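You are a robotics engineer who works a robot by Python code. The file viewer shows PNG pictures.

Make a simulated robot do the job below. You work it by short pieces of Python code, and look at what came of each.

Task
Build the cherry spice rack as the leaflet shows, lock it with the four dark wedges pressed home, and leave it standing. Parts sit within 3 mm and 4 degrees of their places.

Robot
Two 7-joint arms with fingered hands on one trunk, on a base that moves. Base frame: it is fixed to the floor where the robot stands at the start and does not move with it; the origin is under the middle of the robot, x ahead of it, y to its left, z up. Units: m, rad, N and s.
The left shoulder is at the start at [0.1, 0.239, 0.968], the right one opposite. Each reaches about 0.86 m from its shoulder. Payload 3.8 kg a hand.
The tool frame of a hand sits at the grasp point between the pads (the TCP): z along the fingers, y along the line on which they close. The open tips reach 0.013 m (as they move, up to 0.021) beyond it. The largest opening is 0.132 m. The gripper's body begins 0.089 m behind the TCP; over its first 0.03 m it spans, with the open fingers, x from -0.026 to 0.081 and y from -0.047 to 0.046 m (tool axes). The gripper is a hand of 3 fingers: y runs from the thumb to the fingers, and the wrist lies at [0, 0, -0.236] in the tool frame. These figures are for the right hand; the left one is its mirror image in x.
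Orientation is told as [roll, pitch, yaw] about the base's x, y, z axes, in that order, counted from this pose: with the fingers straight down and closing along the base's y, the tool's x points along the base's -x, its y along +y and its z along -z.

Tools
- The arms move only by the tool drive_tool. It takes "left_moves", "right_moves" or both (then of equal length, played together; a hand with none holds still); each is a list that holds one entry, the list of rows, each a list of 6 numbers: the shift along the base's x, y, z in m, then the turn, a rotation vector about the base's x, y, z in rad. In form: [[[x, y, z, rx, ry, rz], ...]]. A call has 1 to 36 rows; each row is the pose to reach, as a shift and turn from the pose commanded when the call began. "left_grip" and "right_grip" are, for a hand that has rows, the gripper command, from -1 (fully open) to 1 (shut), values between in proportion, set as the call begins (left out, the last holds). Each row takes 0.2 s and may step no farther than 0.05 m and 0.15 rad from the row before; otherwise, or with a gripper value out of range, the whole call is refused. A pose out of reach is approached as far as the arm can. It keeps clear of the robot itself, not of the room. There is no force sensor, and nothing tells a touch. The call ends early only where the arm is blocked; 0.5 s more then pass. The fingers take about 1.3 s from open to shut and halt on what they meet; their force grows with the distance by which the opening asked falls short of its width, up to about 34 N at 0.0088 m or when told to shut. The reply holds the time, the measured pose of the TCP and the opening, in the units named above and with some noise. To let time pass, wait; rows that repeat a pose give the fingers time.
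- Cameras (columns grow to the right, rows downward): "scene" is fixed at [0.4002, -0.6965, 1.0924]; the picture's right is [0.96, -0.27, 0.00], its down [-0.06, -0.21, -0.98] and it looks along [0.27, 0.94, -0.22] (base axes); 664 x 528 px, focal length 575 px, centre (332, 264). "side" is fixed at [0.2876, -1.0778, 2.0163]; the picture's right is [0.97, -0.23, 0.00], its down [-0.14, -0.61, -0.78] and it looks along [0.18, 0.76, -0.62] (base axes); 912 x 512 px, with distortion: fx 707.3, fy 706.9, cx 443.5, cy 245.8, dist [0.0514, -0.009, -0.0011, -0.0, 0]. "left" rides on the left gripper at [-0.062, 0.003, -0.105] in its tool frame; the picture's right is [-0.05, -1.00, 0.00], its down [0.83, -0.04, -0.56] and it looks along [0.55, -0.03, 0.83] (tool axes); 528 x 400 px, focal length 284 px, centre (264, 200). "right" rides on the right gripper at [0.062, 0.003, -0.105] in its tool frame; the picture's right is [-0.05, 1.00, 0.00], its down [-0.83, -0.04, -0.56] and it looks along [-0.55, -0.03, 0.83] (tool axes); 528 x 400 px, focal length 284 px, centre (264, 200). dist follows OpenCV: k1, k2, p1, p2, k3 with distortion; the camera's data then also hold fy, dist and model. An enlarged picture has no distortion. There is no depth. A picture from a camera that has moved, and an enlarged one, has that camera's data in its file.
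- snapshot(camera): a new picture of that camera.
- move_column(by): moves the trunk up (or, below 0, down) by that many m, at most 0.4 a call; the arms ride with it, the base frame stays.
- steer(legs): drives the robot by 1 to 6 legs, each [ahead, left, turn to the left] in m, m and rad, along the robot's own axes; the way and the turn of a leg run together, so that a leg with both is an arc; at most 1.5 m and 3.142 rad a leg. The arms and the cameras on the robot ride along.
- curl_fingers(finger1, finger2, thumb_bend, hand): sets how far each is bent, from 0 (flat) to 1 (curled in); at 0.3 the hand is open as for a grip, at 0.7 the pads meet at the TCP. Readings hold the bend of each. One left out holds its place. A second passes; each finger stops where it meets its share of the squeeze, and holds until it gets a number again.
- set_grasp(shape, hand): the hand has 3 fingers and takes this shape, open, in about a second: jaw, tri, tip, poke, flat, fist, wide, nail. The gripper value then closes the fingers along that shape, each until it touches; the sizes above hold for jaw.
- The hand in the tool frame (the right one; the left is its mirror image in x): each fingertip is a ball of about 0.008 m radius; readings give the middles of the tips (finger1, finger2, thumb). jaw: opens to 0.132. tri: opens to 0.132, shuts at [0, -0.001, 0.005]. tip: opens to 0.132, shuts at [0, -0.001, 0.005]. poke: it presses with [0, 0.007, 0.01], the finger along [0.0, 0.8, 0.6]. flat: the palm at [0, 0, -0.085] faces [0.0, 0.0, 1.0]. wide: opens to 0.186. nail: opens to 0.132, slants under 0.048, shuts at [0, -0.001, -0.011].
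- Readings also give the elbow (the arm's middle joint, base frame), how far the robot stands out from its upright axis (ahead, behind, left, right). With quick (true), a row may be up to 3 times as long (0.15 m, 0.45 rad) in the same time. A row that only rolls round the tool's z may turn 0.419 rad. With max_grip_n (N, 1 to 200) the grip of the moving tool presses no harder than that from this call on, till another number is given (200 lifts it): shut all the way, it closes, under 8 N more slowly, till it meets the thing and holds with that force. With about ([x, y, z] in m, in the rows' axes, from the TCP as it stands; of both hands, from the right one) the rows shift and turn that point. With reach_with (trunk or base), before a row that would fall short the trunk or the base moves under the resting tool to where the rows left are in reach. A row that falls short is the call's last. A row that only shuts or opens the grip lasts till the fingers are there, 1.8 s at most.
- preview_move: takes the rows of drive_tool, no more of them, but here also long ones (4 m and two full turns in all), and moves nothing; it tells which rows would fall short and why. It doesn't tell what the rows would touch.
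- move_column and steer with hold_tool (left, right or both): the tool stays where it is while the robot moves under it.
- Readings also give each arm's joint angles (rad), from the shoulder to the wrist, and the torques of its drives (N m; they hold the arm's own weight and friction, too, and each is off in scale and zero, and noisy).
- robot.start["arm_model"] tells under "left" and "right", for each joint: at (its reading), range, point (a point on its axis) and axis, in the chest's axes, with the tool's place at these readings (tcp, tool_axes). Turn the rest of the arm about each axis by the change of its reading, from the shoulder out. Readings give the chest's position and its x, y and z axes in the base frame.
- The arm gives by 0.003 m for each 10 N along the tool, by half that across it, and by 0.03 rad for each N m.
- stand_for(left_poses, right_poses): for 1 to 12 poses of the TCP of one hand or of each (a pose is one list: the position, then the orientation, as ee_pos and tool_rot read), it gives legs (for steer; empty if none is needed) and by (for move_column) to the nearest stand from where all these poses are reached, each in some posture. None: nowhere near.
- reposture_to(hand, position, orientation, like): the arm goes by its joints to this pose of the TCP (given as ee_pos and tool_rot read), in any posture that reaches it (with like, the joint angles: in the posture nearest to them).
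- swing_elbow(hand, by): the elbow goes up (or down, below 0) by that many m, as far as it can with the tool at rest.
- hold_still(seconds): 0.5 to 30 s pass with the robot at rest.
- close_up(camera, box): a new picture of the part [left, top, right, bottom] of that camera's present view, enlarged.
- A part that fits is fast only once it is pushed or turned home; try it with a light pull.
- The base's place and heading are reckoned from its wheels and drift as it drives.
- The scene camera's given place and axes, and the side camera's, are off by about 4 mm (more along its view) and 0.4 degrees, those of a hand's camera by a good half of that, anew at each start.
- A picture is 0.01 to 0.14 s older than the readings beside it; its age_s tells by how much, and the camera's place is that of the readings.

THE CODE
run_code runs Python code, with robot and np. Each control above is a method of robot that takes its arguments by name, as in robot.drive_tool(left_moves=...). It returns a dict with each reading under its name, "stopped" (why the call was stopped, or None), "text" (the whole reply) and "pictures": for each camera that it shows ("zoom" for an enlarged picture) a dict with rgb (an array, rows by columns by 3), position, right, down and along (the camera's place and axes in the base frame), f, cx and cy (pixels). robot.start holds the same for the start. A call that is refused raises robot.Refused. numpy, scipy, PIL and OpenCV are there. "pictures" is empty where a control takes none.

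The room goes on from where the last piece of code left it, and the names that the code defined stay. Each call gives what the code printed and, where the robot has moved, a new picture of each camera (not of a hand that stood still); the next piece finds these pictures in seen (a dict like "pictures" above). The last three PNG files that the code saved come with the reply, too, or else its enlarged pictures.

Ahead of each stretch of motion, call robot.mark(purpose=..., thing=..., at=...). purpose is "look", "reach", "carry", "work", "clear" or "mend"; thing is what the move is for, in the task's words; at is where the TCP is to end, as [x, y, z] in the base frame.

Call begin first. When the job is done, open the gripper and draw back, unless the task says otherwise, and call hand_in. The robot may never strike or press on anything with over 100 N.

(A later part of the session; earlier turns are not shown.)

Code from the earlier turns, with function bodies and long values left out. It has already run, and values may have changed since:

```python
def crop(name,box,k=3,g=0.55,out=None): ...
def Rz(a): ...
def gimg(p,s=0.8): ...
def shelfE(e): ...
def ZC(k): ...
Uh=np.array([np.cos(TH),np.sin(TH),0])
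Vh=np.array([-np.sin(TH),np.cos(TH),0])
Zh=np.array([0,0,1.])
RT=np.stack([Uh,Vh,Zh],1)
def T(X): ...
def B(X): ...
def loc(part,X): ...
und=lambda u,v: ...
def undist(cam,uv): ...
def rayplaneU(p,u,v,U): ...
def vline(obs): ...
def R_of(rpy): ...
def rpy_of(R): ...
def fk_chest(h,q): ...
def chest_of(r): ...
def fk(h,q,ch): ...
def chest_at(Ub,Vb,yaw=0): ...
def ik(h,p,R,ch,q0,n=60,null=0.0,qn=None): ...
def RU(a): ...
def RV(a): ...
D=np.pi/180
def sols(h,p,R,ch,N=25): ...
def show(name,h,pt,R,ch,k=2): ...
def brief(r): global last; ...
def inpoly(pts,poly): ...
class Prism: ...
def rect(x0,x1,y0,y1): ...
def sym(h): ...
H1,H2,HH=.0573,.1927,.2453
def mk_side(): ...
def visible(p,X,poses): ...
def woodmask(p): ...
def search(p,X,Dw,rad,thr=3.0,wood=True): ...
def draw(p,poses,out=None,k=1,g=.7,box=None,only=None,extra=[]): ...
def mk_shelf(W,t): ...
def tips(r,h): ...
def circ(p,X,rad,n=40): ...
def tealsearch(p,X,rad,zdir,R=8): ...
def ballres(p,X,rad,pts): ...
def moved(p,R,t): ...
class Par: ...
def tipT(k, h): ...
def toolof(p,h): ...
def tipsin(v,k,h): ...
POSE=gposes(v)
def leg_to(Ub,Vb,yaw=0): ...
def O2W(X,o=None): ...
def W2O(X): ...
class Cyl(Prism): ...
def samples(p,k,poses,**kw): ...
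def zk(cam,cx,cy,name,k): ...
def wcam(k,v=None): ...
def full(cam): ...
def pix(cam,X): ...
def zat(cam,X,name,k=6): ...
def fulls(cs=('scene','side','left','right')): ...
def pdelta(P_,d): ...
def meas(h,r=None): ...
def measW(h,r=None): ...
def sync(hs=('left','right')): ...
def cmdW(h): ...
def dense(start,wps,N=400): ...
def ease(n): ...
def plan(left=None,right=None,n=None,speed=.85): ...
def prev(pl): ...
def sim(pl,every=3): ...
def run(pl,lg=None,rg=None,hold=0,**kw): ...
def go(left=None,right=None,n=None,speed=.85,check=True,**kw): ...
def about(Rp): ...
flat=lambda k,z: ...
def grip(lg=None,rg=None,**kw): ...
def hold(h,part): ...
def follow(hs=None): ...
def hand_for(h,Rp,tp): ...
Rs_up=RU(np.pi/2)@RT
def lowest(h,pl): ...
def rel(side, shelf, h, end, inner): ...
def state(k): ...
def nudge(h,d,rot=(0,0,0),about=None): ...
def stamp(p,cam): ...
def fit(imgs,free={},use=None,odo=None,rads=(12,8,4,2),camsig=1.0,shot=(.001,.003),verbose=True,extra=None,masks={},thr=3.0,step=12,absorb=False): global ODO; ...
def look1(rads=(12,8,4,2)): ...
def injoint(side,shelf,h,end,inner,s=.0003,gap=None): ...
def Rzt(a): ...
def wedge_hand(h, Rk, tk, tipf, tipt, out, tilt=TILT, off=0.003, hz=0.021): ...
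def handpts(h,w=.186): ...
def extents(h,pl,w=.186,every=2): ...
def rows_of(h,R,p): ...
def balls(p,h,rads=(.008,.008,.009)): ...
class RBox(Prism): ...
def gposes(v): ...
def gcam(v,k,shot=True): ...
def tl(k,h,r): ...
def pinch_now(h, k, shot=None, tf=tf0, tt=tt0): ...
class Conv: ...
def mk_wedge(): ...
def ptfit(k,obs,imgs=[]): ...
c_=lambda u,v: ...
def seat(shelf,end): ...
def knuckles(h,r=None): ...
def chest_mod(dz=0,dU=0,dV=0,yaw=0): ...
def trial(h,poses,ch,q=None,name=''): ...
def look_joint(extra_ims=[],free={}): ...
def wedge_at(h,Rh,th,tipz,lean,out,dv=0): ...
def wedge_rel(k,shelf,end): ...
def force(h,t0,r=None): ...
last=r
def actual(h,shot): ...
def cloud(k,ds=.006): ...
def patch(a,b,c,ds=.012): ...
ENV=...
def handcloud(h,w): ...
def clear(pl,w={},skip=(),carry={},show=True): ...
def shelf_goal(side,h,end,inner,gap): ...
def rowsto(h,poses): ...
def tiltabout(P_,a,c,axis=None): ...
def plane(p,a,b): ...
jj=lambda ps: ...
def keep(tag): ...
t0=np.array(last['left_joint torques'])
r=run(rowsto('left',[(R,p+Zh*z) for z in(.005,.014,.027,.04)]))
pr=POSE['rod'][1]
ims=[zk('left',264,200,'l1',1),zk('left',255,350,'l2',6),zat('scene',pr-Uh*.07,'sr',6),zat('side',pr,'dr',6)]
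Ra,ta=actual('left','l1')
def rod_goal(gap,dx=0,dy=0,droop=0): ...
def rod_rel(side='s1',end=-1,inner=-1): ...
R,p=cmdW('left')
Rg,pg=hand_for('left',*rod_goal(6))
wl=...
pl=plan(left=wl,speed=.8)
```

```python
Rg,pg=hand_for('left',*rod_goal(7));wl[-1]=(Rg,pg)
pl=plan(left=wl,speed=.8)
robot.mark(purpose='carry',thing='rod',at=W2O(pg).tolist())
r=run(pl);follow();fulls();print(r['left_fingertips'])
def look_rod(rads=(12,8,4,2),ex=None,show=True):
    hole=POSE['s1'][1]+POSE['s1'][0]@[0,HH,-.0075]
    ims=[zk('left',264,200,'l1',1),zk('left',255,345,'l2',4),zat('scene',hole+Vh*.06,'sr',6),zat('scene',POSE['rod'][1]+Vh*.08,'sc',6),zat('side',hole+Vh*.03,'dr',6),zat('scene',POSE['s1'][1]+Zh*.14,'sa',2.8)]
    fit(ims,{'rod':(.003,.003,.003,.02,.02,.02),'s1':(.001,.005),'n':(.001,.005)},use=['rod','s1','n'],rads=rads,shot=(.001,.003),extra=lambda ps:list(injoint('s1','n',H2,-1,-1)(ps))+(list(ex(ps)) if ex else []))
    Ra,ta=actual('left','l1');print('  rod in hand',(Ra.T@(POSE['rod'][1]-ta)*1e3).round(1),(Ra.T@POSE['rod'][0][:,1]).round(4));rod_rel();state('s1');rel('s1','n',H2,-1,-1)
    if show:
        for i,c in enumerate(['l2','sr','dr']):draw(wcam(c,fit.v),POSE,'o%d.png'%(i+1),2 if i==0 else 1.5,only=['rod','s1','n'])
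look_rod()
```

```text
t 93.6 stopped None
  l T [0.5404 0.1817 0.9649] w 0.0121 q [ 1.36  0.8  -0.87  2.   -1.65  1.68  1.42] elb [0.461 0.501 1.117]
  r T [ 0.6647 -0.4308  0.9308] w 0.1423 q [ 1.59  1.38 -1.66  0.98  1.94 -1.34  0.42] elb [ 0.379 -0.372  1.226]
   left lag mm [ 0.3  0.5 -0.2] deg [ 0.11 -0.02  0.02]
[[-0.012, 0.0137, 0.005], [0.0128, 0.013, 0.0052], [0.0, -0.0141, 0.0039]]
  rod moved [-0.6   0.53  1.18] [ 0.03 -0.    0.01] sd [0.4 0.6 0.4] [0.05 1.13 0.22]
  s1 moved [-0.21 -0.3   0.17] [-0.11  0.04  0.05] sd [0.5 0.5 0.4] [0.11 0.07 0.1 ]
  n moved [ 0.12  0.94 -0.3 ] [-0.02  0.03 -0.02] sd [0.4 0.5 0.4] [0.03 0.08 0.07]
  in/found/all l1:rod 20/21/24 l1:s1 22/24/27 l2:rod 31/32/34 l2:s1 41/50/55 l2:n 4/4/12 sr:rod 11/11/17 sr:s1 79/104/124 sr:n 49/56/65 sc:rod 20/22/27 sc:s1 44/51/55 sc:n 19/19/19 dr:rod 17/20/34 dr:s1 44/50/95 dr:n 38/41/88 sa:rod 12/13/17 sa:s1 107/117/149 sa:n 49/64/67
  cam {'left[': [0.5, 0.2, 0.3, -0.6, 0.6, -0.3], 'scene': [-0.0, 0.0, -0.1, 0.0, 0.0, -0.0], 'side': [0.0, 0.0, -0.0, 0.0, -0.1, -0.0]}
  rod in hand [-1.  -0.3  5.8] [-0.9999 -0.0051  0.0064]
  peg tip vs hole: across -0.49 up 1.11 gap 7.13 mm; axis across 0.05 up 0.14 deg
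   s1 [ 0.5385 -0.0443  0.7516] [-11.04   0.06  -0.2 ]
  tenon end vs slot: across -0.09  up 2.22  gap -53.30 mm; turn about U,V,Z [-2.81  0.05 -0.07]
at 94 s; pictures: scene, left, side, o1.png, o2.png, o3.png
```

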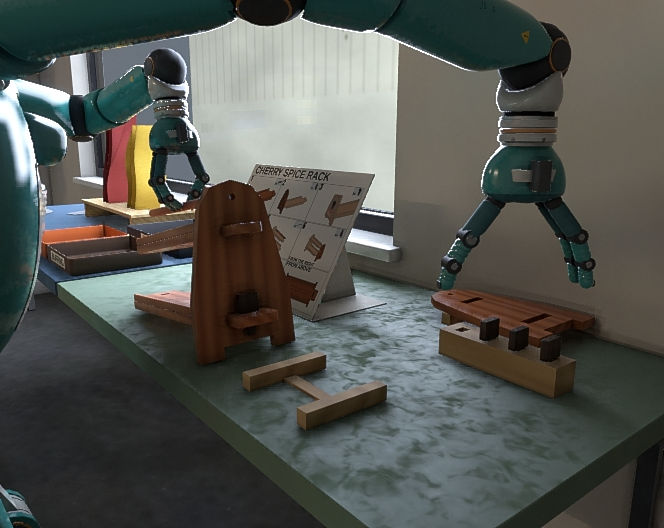

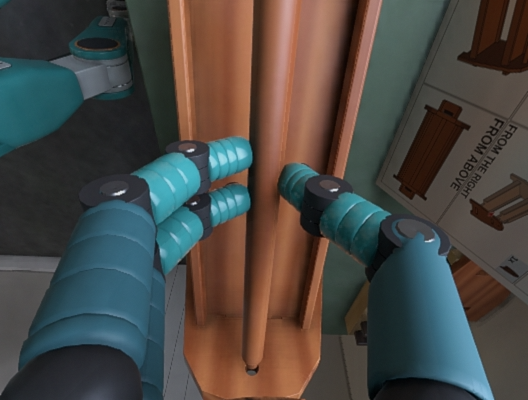

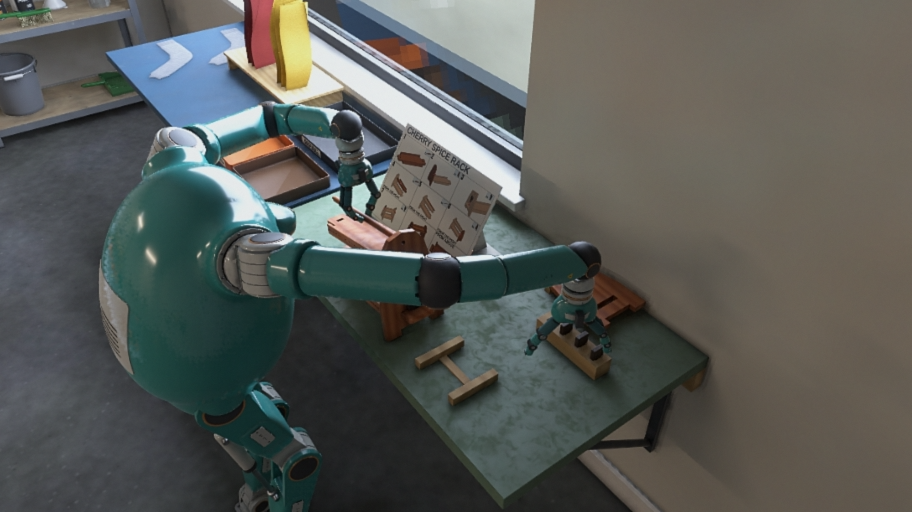

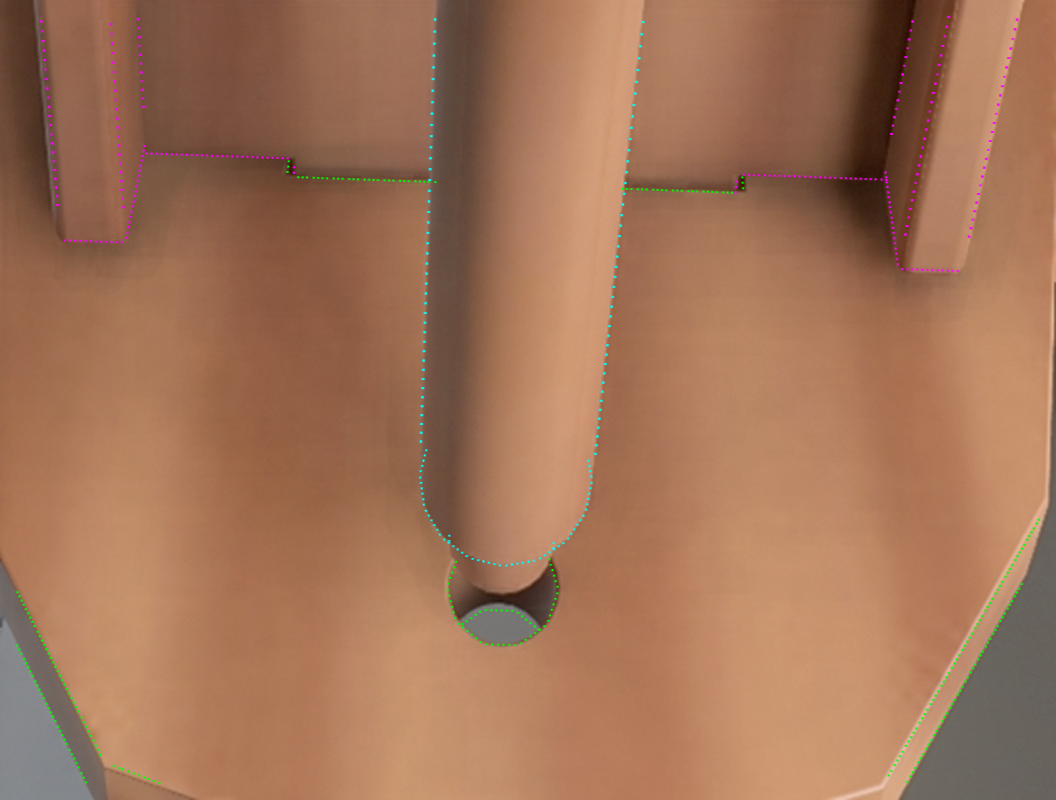

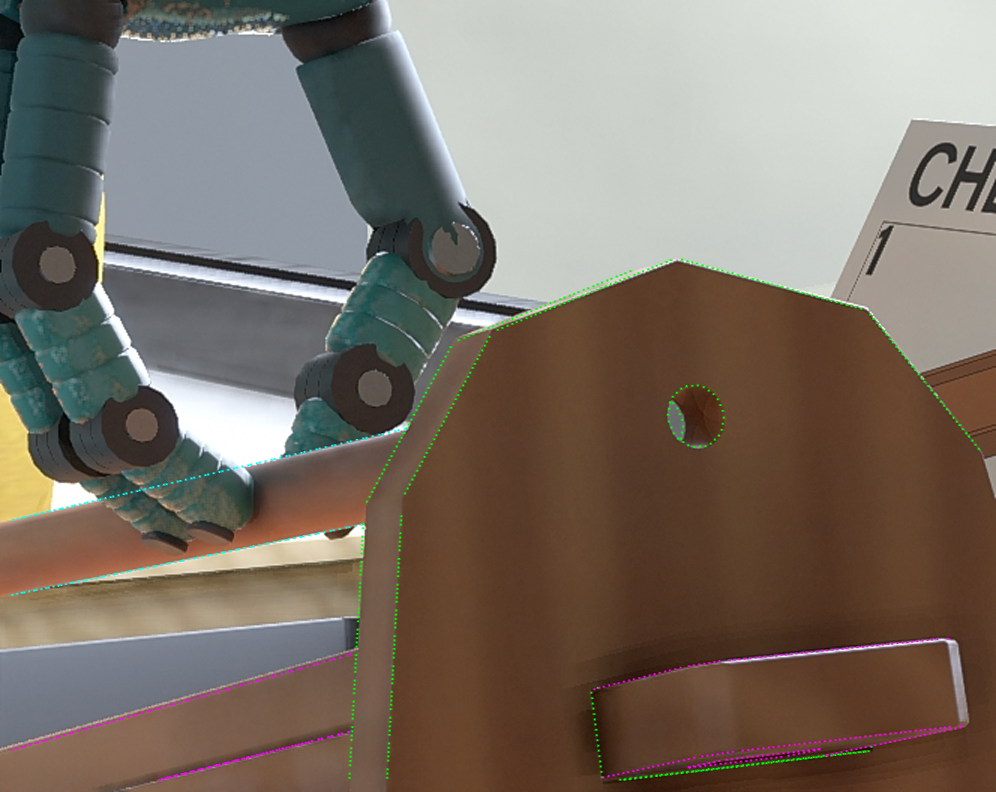

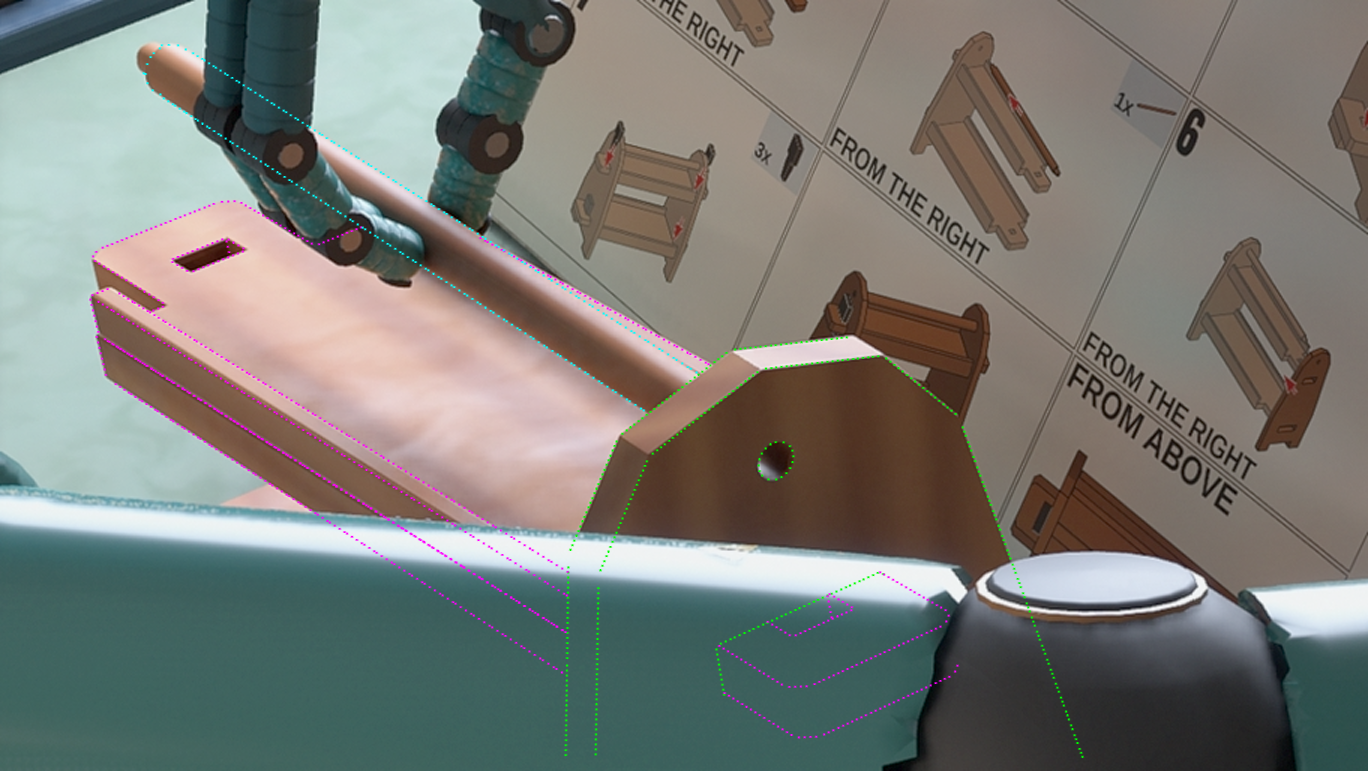

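```python
hold('left','rod');t0=np.array(last['left_joint torques'])
ps_=[hand_for('left',*rod_goal(g,dy=.1)) for g in(4,1.5,-1,-4,-8,-12,-15)]
robot.mark(purpose='work',thing='rod into the top hole',at=W2O(ps_[-1][1]).tolist())
r=run(rowsto('left',ps_));force('left',t0);follow();fulls()
look_rod(rads=(10,6,3,2))
```

```text
t 95.4 stopped None
  l T [0.54   0.1604 0.9663] w 0.012 q [ 1.39  0.74 -0.89  1.97 -1.66  1.68  1.44] elb [0.475 0.481 1.116]
  r T [ 0.6647 -0.4307  0.9308] w 0.1423 q [ 1.59  1.38 -1.66  0.98  1.94 -1.34  0.41] elb [ 0.379 -0.372  1.226]
   left lag mm [-0.4  1.2 -1.6] deg [ 0.25 -0.07 -0.02]
  force by left hand ~ [-0.4 -1.4  1.3]
  rod moved [ 1.19  0.65 -1.26] [-0.31 -0.04 -0.2 ] sd [0.4 0.6 0.4] [0.06 1.12 0.23]
  s1 moved [ 0.   -0.28  0.12] [-0.13  0.07  0.05] sd [0.4 0.5 0.4] [0.1  0.07 0.09]
  n moved [ 0.14  0.43 -0.02] [-0.01 -0.01  0.02] sd [0.4 0.5 0.4] [0.03 0.08 0.07]
  in/found/all l1:rod 19/21/24 l1:s1 27/30/35 l2:rod 27/32/34 l2:s1 53/66/67 l2:n 7/7/14 sr:rod 13/15/20 sr:s1 79/103/121 sr:n 49/57/66 sc:rod 15/19/25 sc:s1 46/55/66 sc:n 18/18/20 dr:rod 15/16/32 dr:s1 46/50/95 dr:n 40/41/88 sa:rod 10/11/15 sa:s1 105/114/148 sa:n 49/63/67
  cam {'left[': [-0.6, -0.1, 0.2, 0.2, 0.6, 0.3], 'scene': [0.1, 0.0, -0.1, 0.1, 0.1, 0.1], 'side': [-0.0, -0.1, 0.0, 0.1, -0.0, 0.0]}
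  rod in hand [-1.4 -0.3  5.8] [-0.9998 -0.0071  0.0134]
  peg tip vs hole: across 0.34 up -0.20 gap -14.39 mm; axis across 0.26 up -0.18 deg
   s1 [ 0.5385 -0.0446  0.7517] [-11.18   0.13  -0.15]
  tenon end vs slot: across -0.12  up 2.15  gap -53.03 mm; turn about U,V,Z [-2.69 -0.03 -0.09]
at 95 s; pictures: scene, left, side, o1.png, o2.png, o3.png
```

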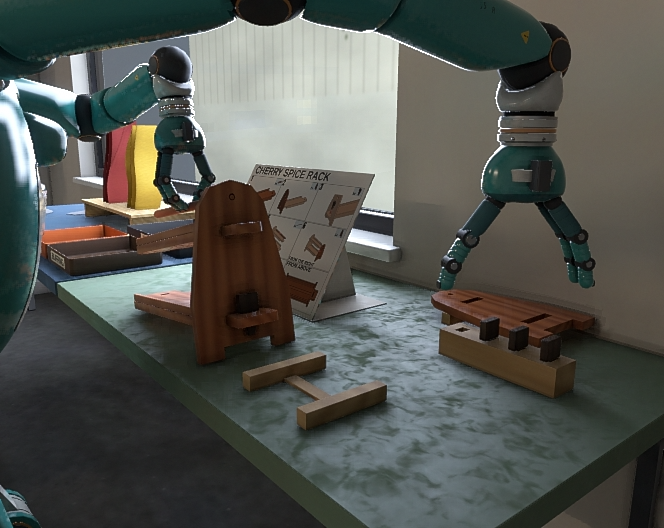

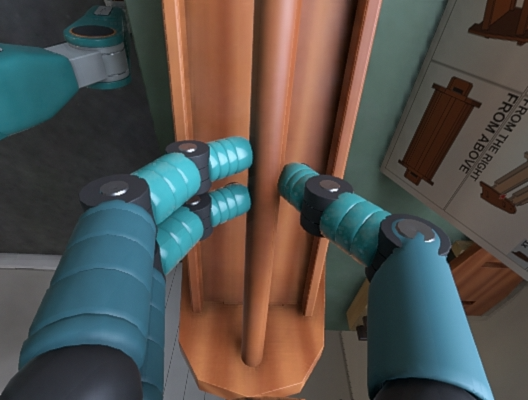

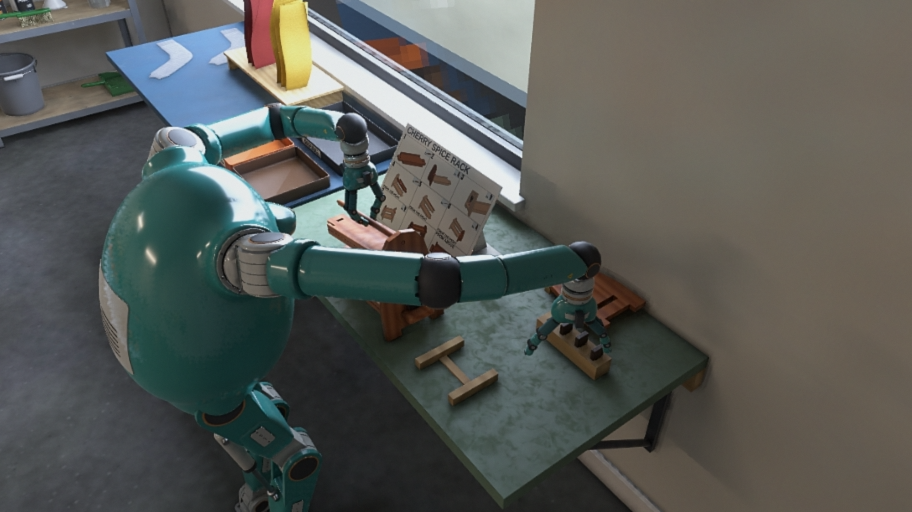

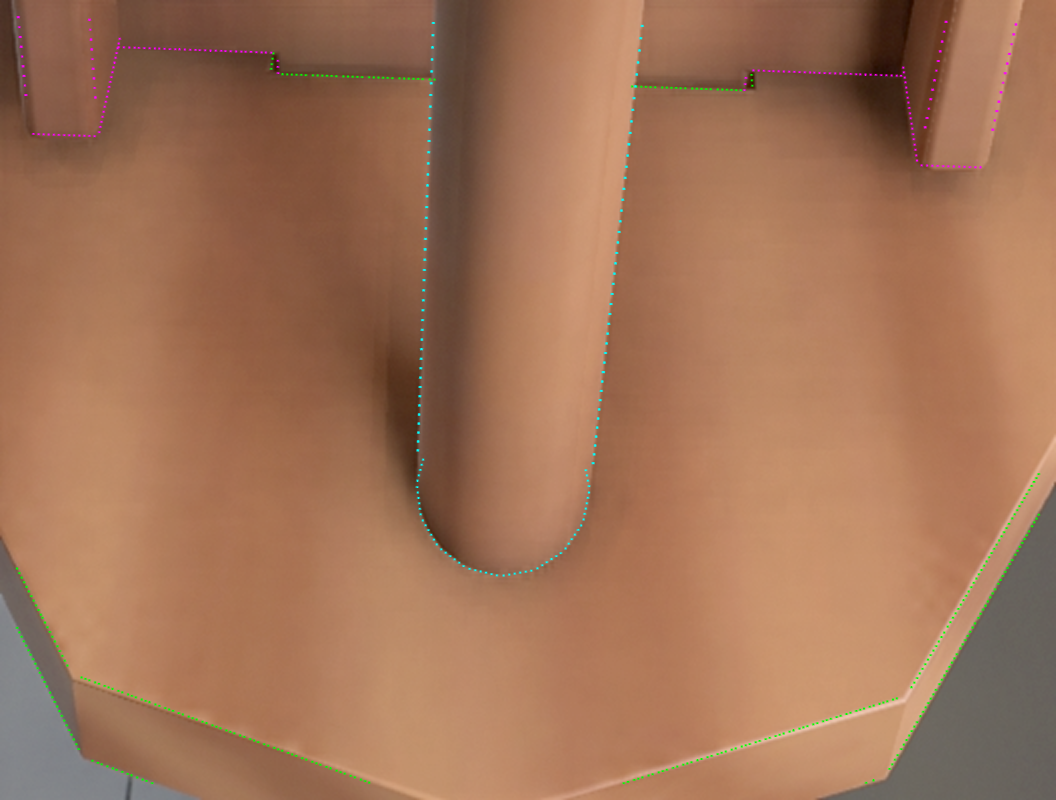

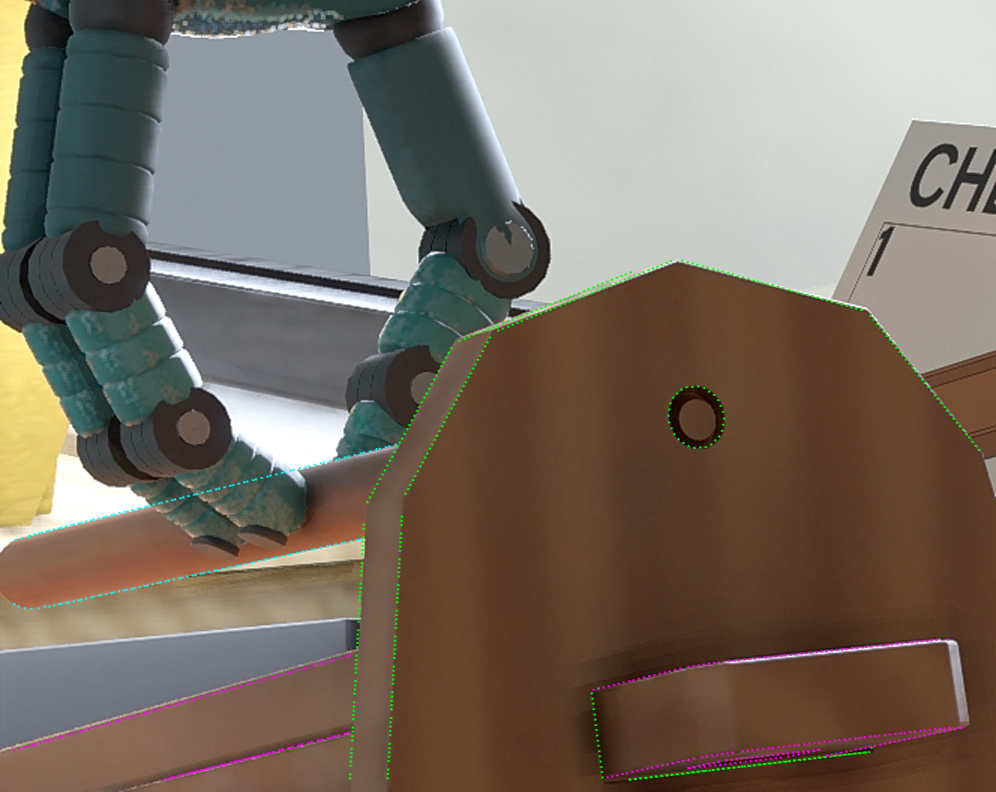

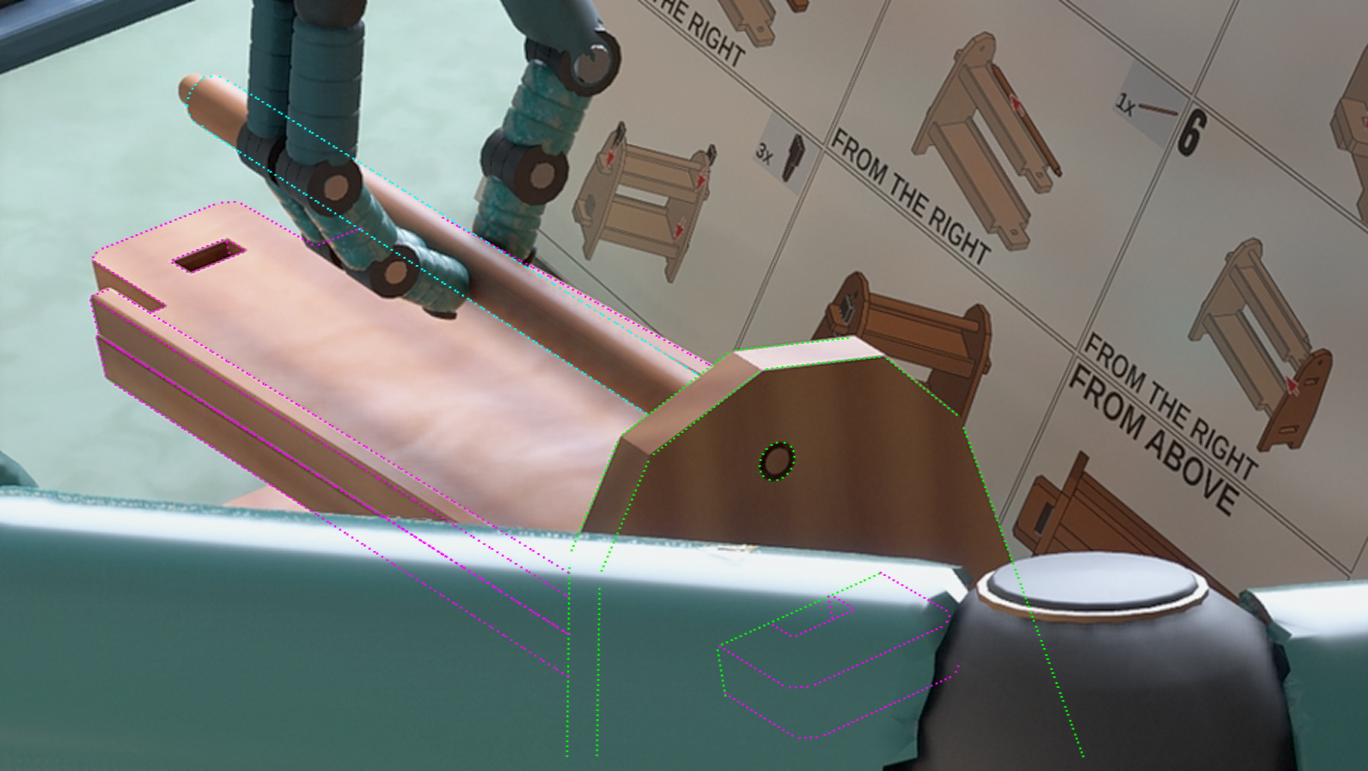

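```python
hold('left','rod');R,p=cmdW('left');ax=POSE['rod'][0][:,1]
robot.mark(purpose='work',thing='rod: press home, light pull',at=W2O(p).tolist())
r=run(rowsto('left',[(R,p-ax*.0015),(R,p-ax*.003)]));force('left',t0);fulls();look_rod(rads=(8,4,2),show=False)
hold('left','rod')
r=run(rowsto('left',[(R,p),(R,p+ax*.002)]));force('left',t0);follow();fulls();look_rod(rads=(10,6,3,2))
```

```text
t 96.1 stopped None
  l T [0.54   0.1582 0.9674] w 0.012 q [ 1.39  0.74 -0.9   1.96 -1.66  1.69  1.45] elb [0.471 0.482 1.118]
  r T [ 0.6647 -0.4303  0.9308] w 0.1423 q [ 1.59  1.38 -1.66  0.98  1.94 -1.34  0.41] elb [ 0.379 -0.372  1.226]
   left lag mm [-0.4  1.9 -1.1] deg [ 0.25 -0.07 -0.02]
  force by left hand ~ [ 1.  -5.4  0.2]
  rod moved [-0.23 -0.87  0.12] [0.17 0.03 0.13] sd [0.4 0.6 0.4] [0.06 1.12 0.23]
  s1 moved [-0.03  0.01 -0.45] [ 0.21  0.05 -0.04] sd [0.4 0.5 0.4] [0.1  0.07 0.1 ]
  n moved [ 0.15 -0.39  0.48] [0.3  0.02 0.  ] sd [0.4 0.5 0.4] [0.03 0.08 0.07]
  in/found/all l1:rod 19/21/24 l1:s1 25/29/35 l2:rod 27/32/34 l2:s1 63/69/70 l2:n 7/7/14 sr:rod 15/16/20 sr:s1 80/103/121 sr:n 48/56/66 sc:rod 18/21/25 sc:s1 47/54/66 sc:n 21/21/22 dr:rod 16/16/32 dr:s1 46/51/95 dr:n 39/40/88 sa:rod 10/11/15 sa:s1 104/113/148 sa:n 51/63/67
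  cam {'left[': [-0.6, 0.4, -0.5, -2.2, -0.5, 1.4], 'scene': [0.1, 0.2, 0.1, -0.1, 0.1, 0.0], 'side': [-0.1, -0.1, 0.1, 0.0, -0.0, -0.0]}
  rod in hand [-1.4 -0.4  5.6] [-0.9999 -0.0054  0.0091]
  peg tip vs hole: across 0.29 up -0.26 gap -14.47 mm; axis across 0.09 up -0.22 deg
   s1 [ 0.5384 -0.0446  0.7513] [-10.97   0.18  -0.19]
  tenon end vs slot: across -0.10  up 2.08  gap -52.94 mm; turn about U,V,Z [-2.6  -0.07 -0.04]
t 96.8 stopped None
  l T [0.5399 0.1616 0.968 ] w 0.012 q [ 1.38  0.74 -0.89  1.97 -1.66  1.68  1.44] elb [0.468 0.485 1.117]
  r T [ 0.6647 -0.4307  0.9306] w 0.1423 q [ 1.59  1.38 -1.66  0.98  1.94 -1.34  0.41] elb [ 0.379 -0.372  1.226]
   left lag mm [-0.5  0.4  0.5] deg [ 0.14 -0.07 -0.14]
  force by left hand ~ [-0.1 -0.9  0.4]
  rod moved [-0.07 -3.03  0.81] [-0.14 -0.01 -0.06] sd [0.4 0.6 0.4] [0.06 1.12 0.23]
  s1 moved [-0.01  0.21  0.51] [-0.22 -0.05  0.03] sd [0.4 0.5 0.4] [0.1  0.07 0.09]
  n moved [-0.15  0.75 -0.65] [-0.37 -0.03  0.03] sd [0.4 0.5 0.4] [0.03 0.08 0.06]
  in/found/all l1:rod 19/21/24 l1:s1 24/29/34 l2:rod 28/32/34 l2:s1 54/67/68 l2:n 7/7/14 sr:rod 12/14/18 sr:s1 79/101/123 sr:n 49/57/67 sc:rod 19/21/25 sc:s1 47/56/66 sc:n 20/20/21 dr:rod 14/14/32 dr:s1 47/51/95 dr:n 39/40/88 sa:rod 10/11/15 sa:s1 107/113/148 sa:n 50/62/67
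  cam {'left[': [-0.0, 0.2, 0.8, -0.2, -0.5, 1.0], 'scene': [0.0, -0.0, -0.0, 0.1, 0.0, 0.1], 'side': [-0.0, -0.1, 0.0, 0.2, -0.1, 0.0]}
  rod in hand [-1.2 -0.4  5.9] [-1.     -0.0052  0.0117]
  peg tip vs hole: across 0.32 up -0.24 gap -13.65 mm; axis across 0.17 up -0.14 deg
   s1 [ 0.5384 -0.0444  0.7518] [-11.19   0.12  -0.16]
  tenon end vs slot: across 0.02  up 2.19  gap -52.88 mm; turn about U,V,Z [-2.75 -0.04 -0.05]
at 97 s; pictures: scene, side, o1.png, o2.png, o3.png
```

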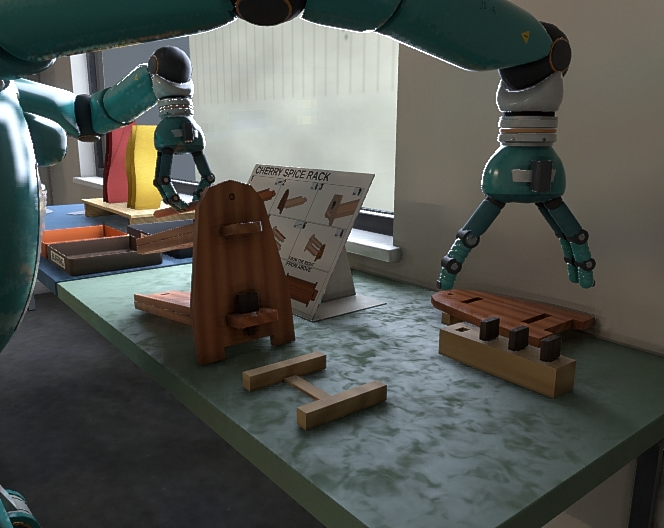

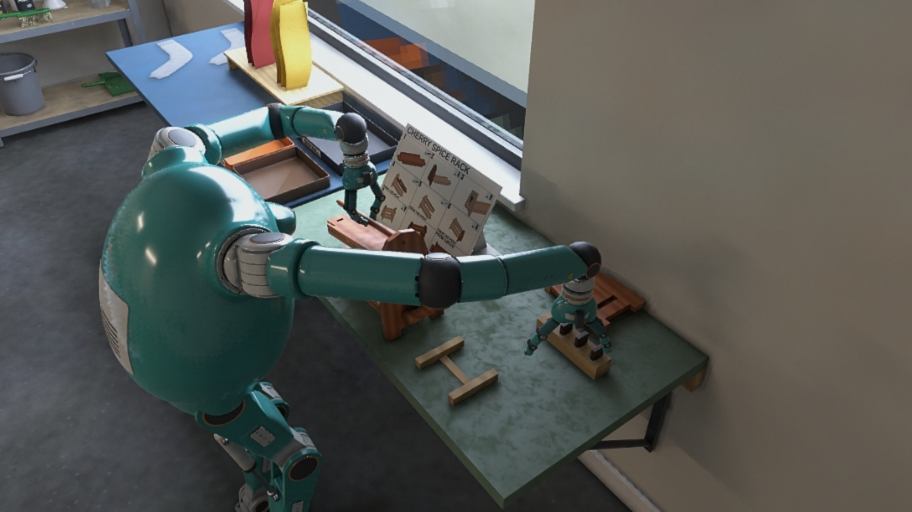

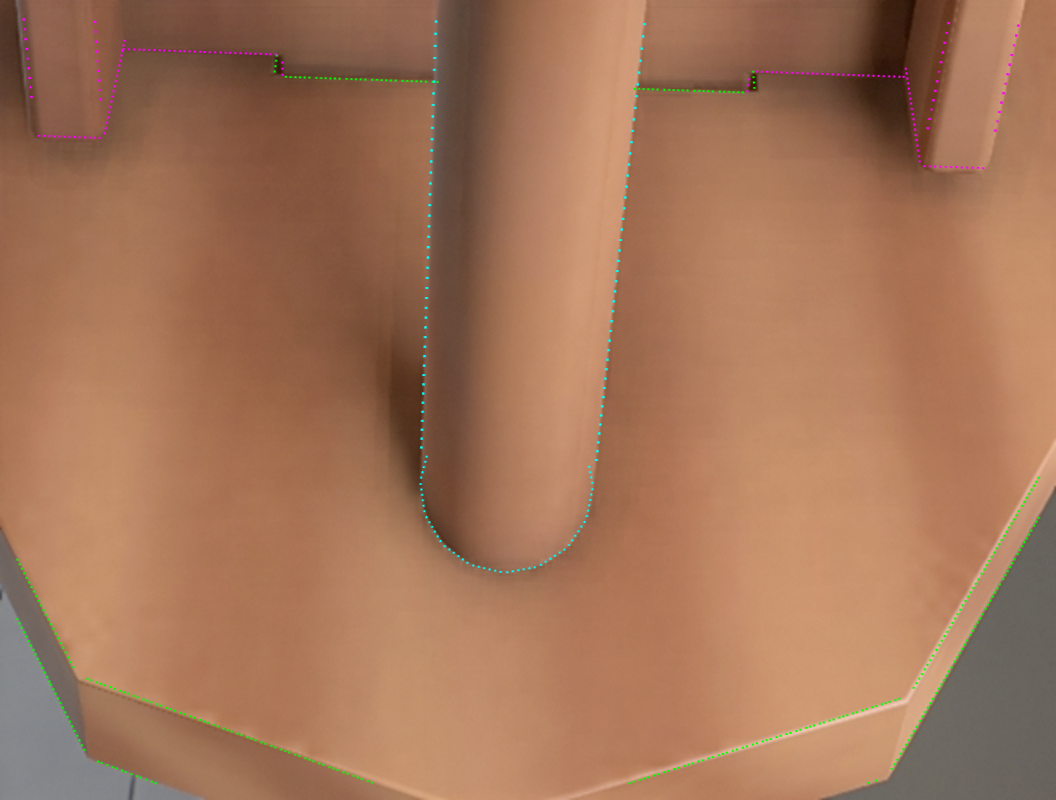

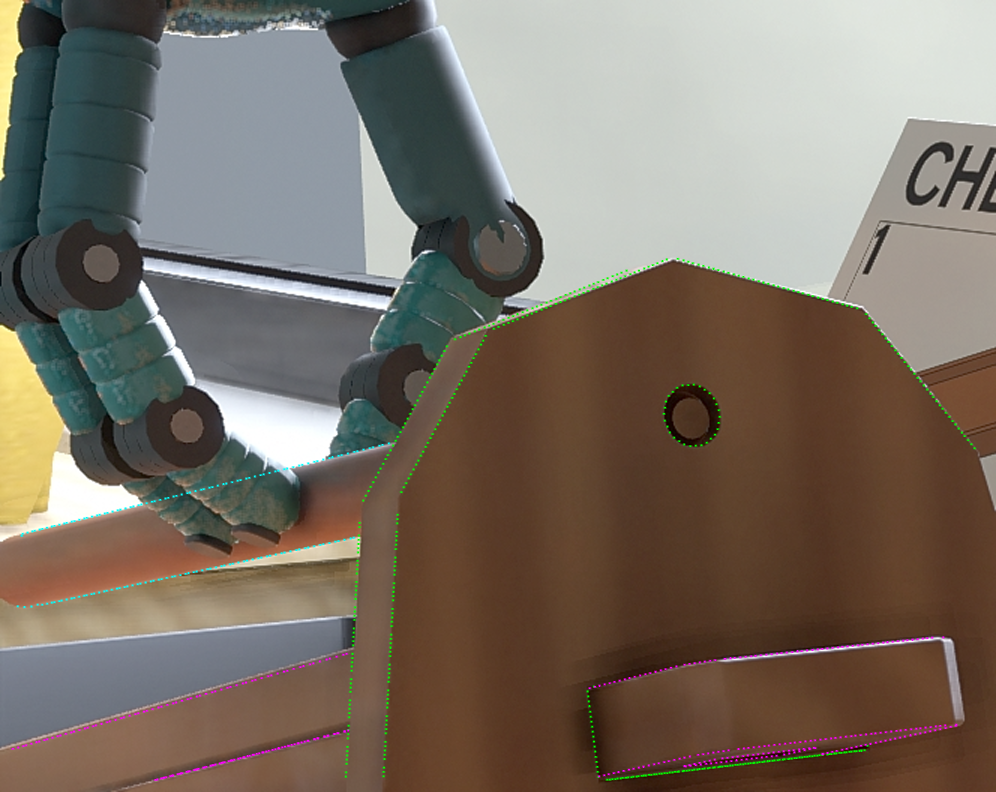

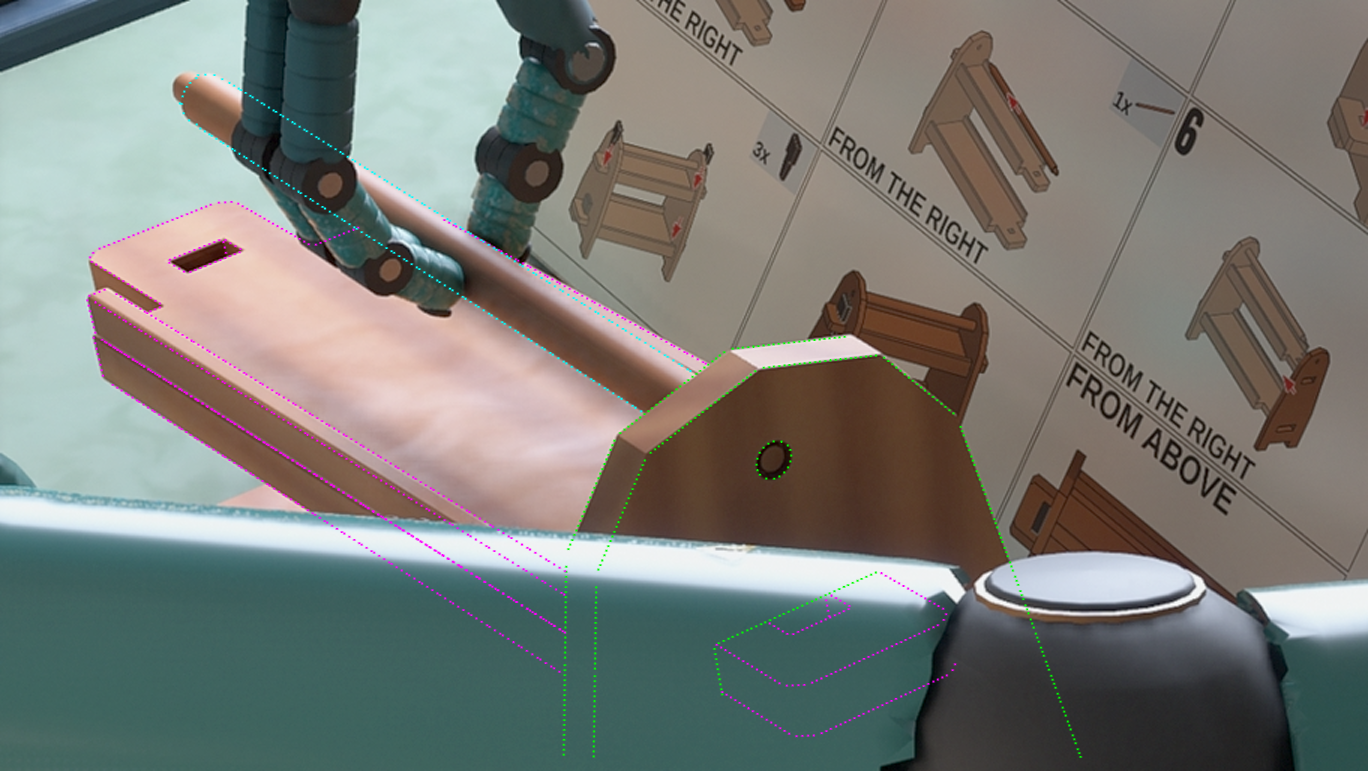

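```python
hold('left','rod');keep('b')
s2c=POSE['s2'][1]+Vh*.14
zat('scene',s2c,'s2a',3.6);zat('scene',s2c+Vh*.05-Uh*.05,'s2b',6)
draw(wcam('s2a'),POSE,'o1.png',2);draw(wcam('s2b'),POSE,'o2.png',2)
E=np.array([T(a) for a in ENV['rest1']]);print(E.min(0),E.max(0))
zat('scene',B(E.mean(0)),'s2c',5);draw(wcam('s2c'),POSE,'o3.png',2)
E=np.array([T(a) for a in ENV['wall']]);print(E.min(0),E.max(0))
print(last['robot x, y, heading'],T(O2W(np.r_[last['robot x, y, heading'][:2],0])))
```

```text
[ 0.465 -0.299  0.772] [ 0.595 -0.149  0.772]
[ 1.047 -0.6    0.75 ] [1.047 0.19  1.4  ]
[0.082, 0.1671, 0.4] [0.1396 0.1223 0.0001]
at 97 s; pictures: o1.png, o2.png, o3.png
```

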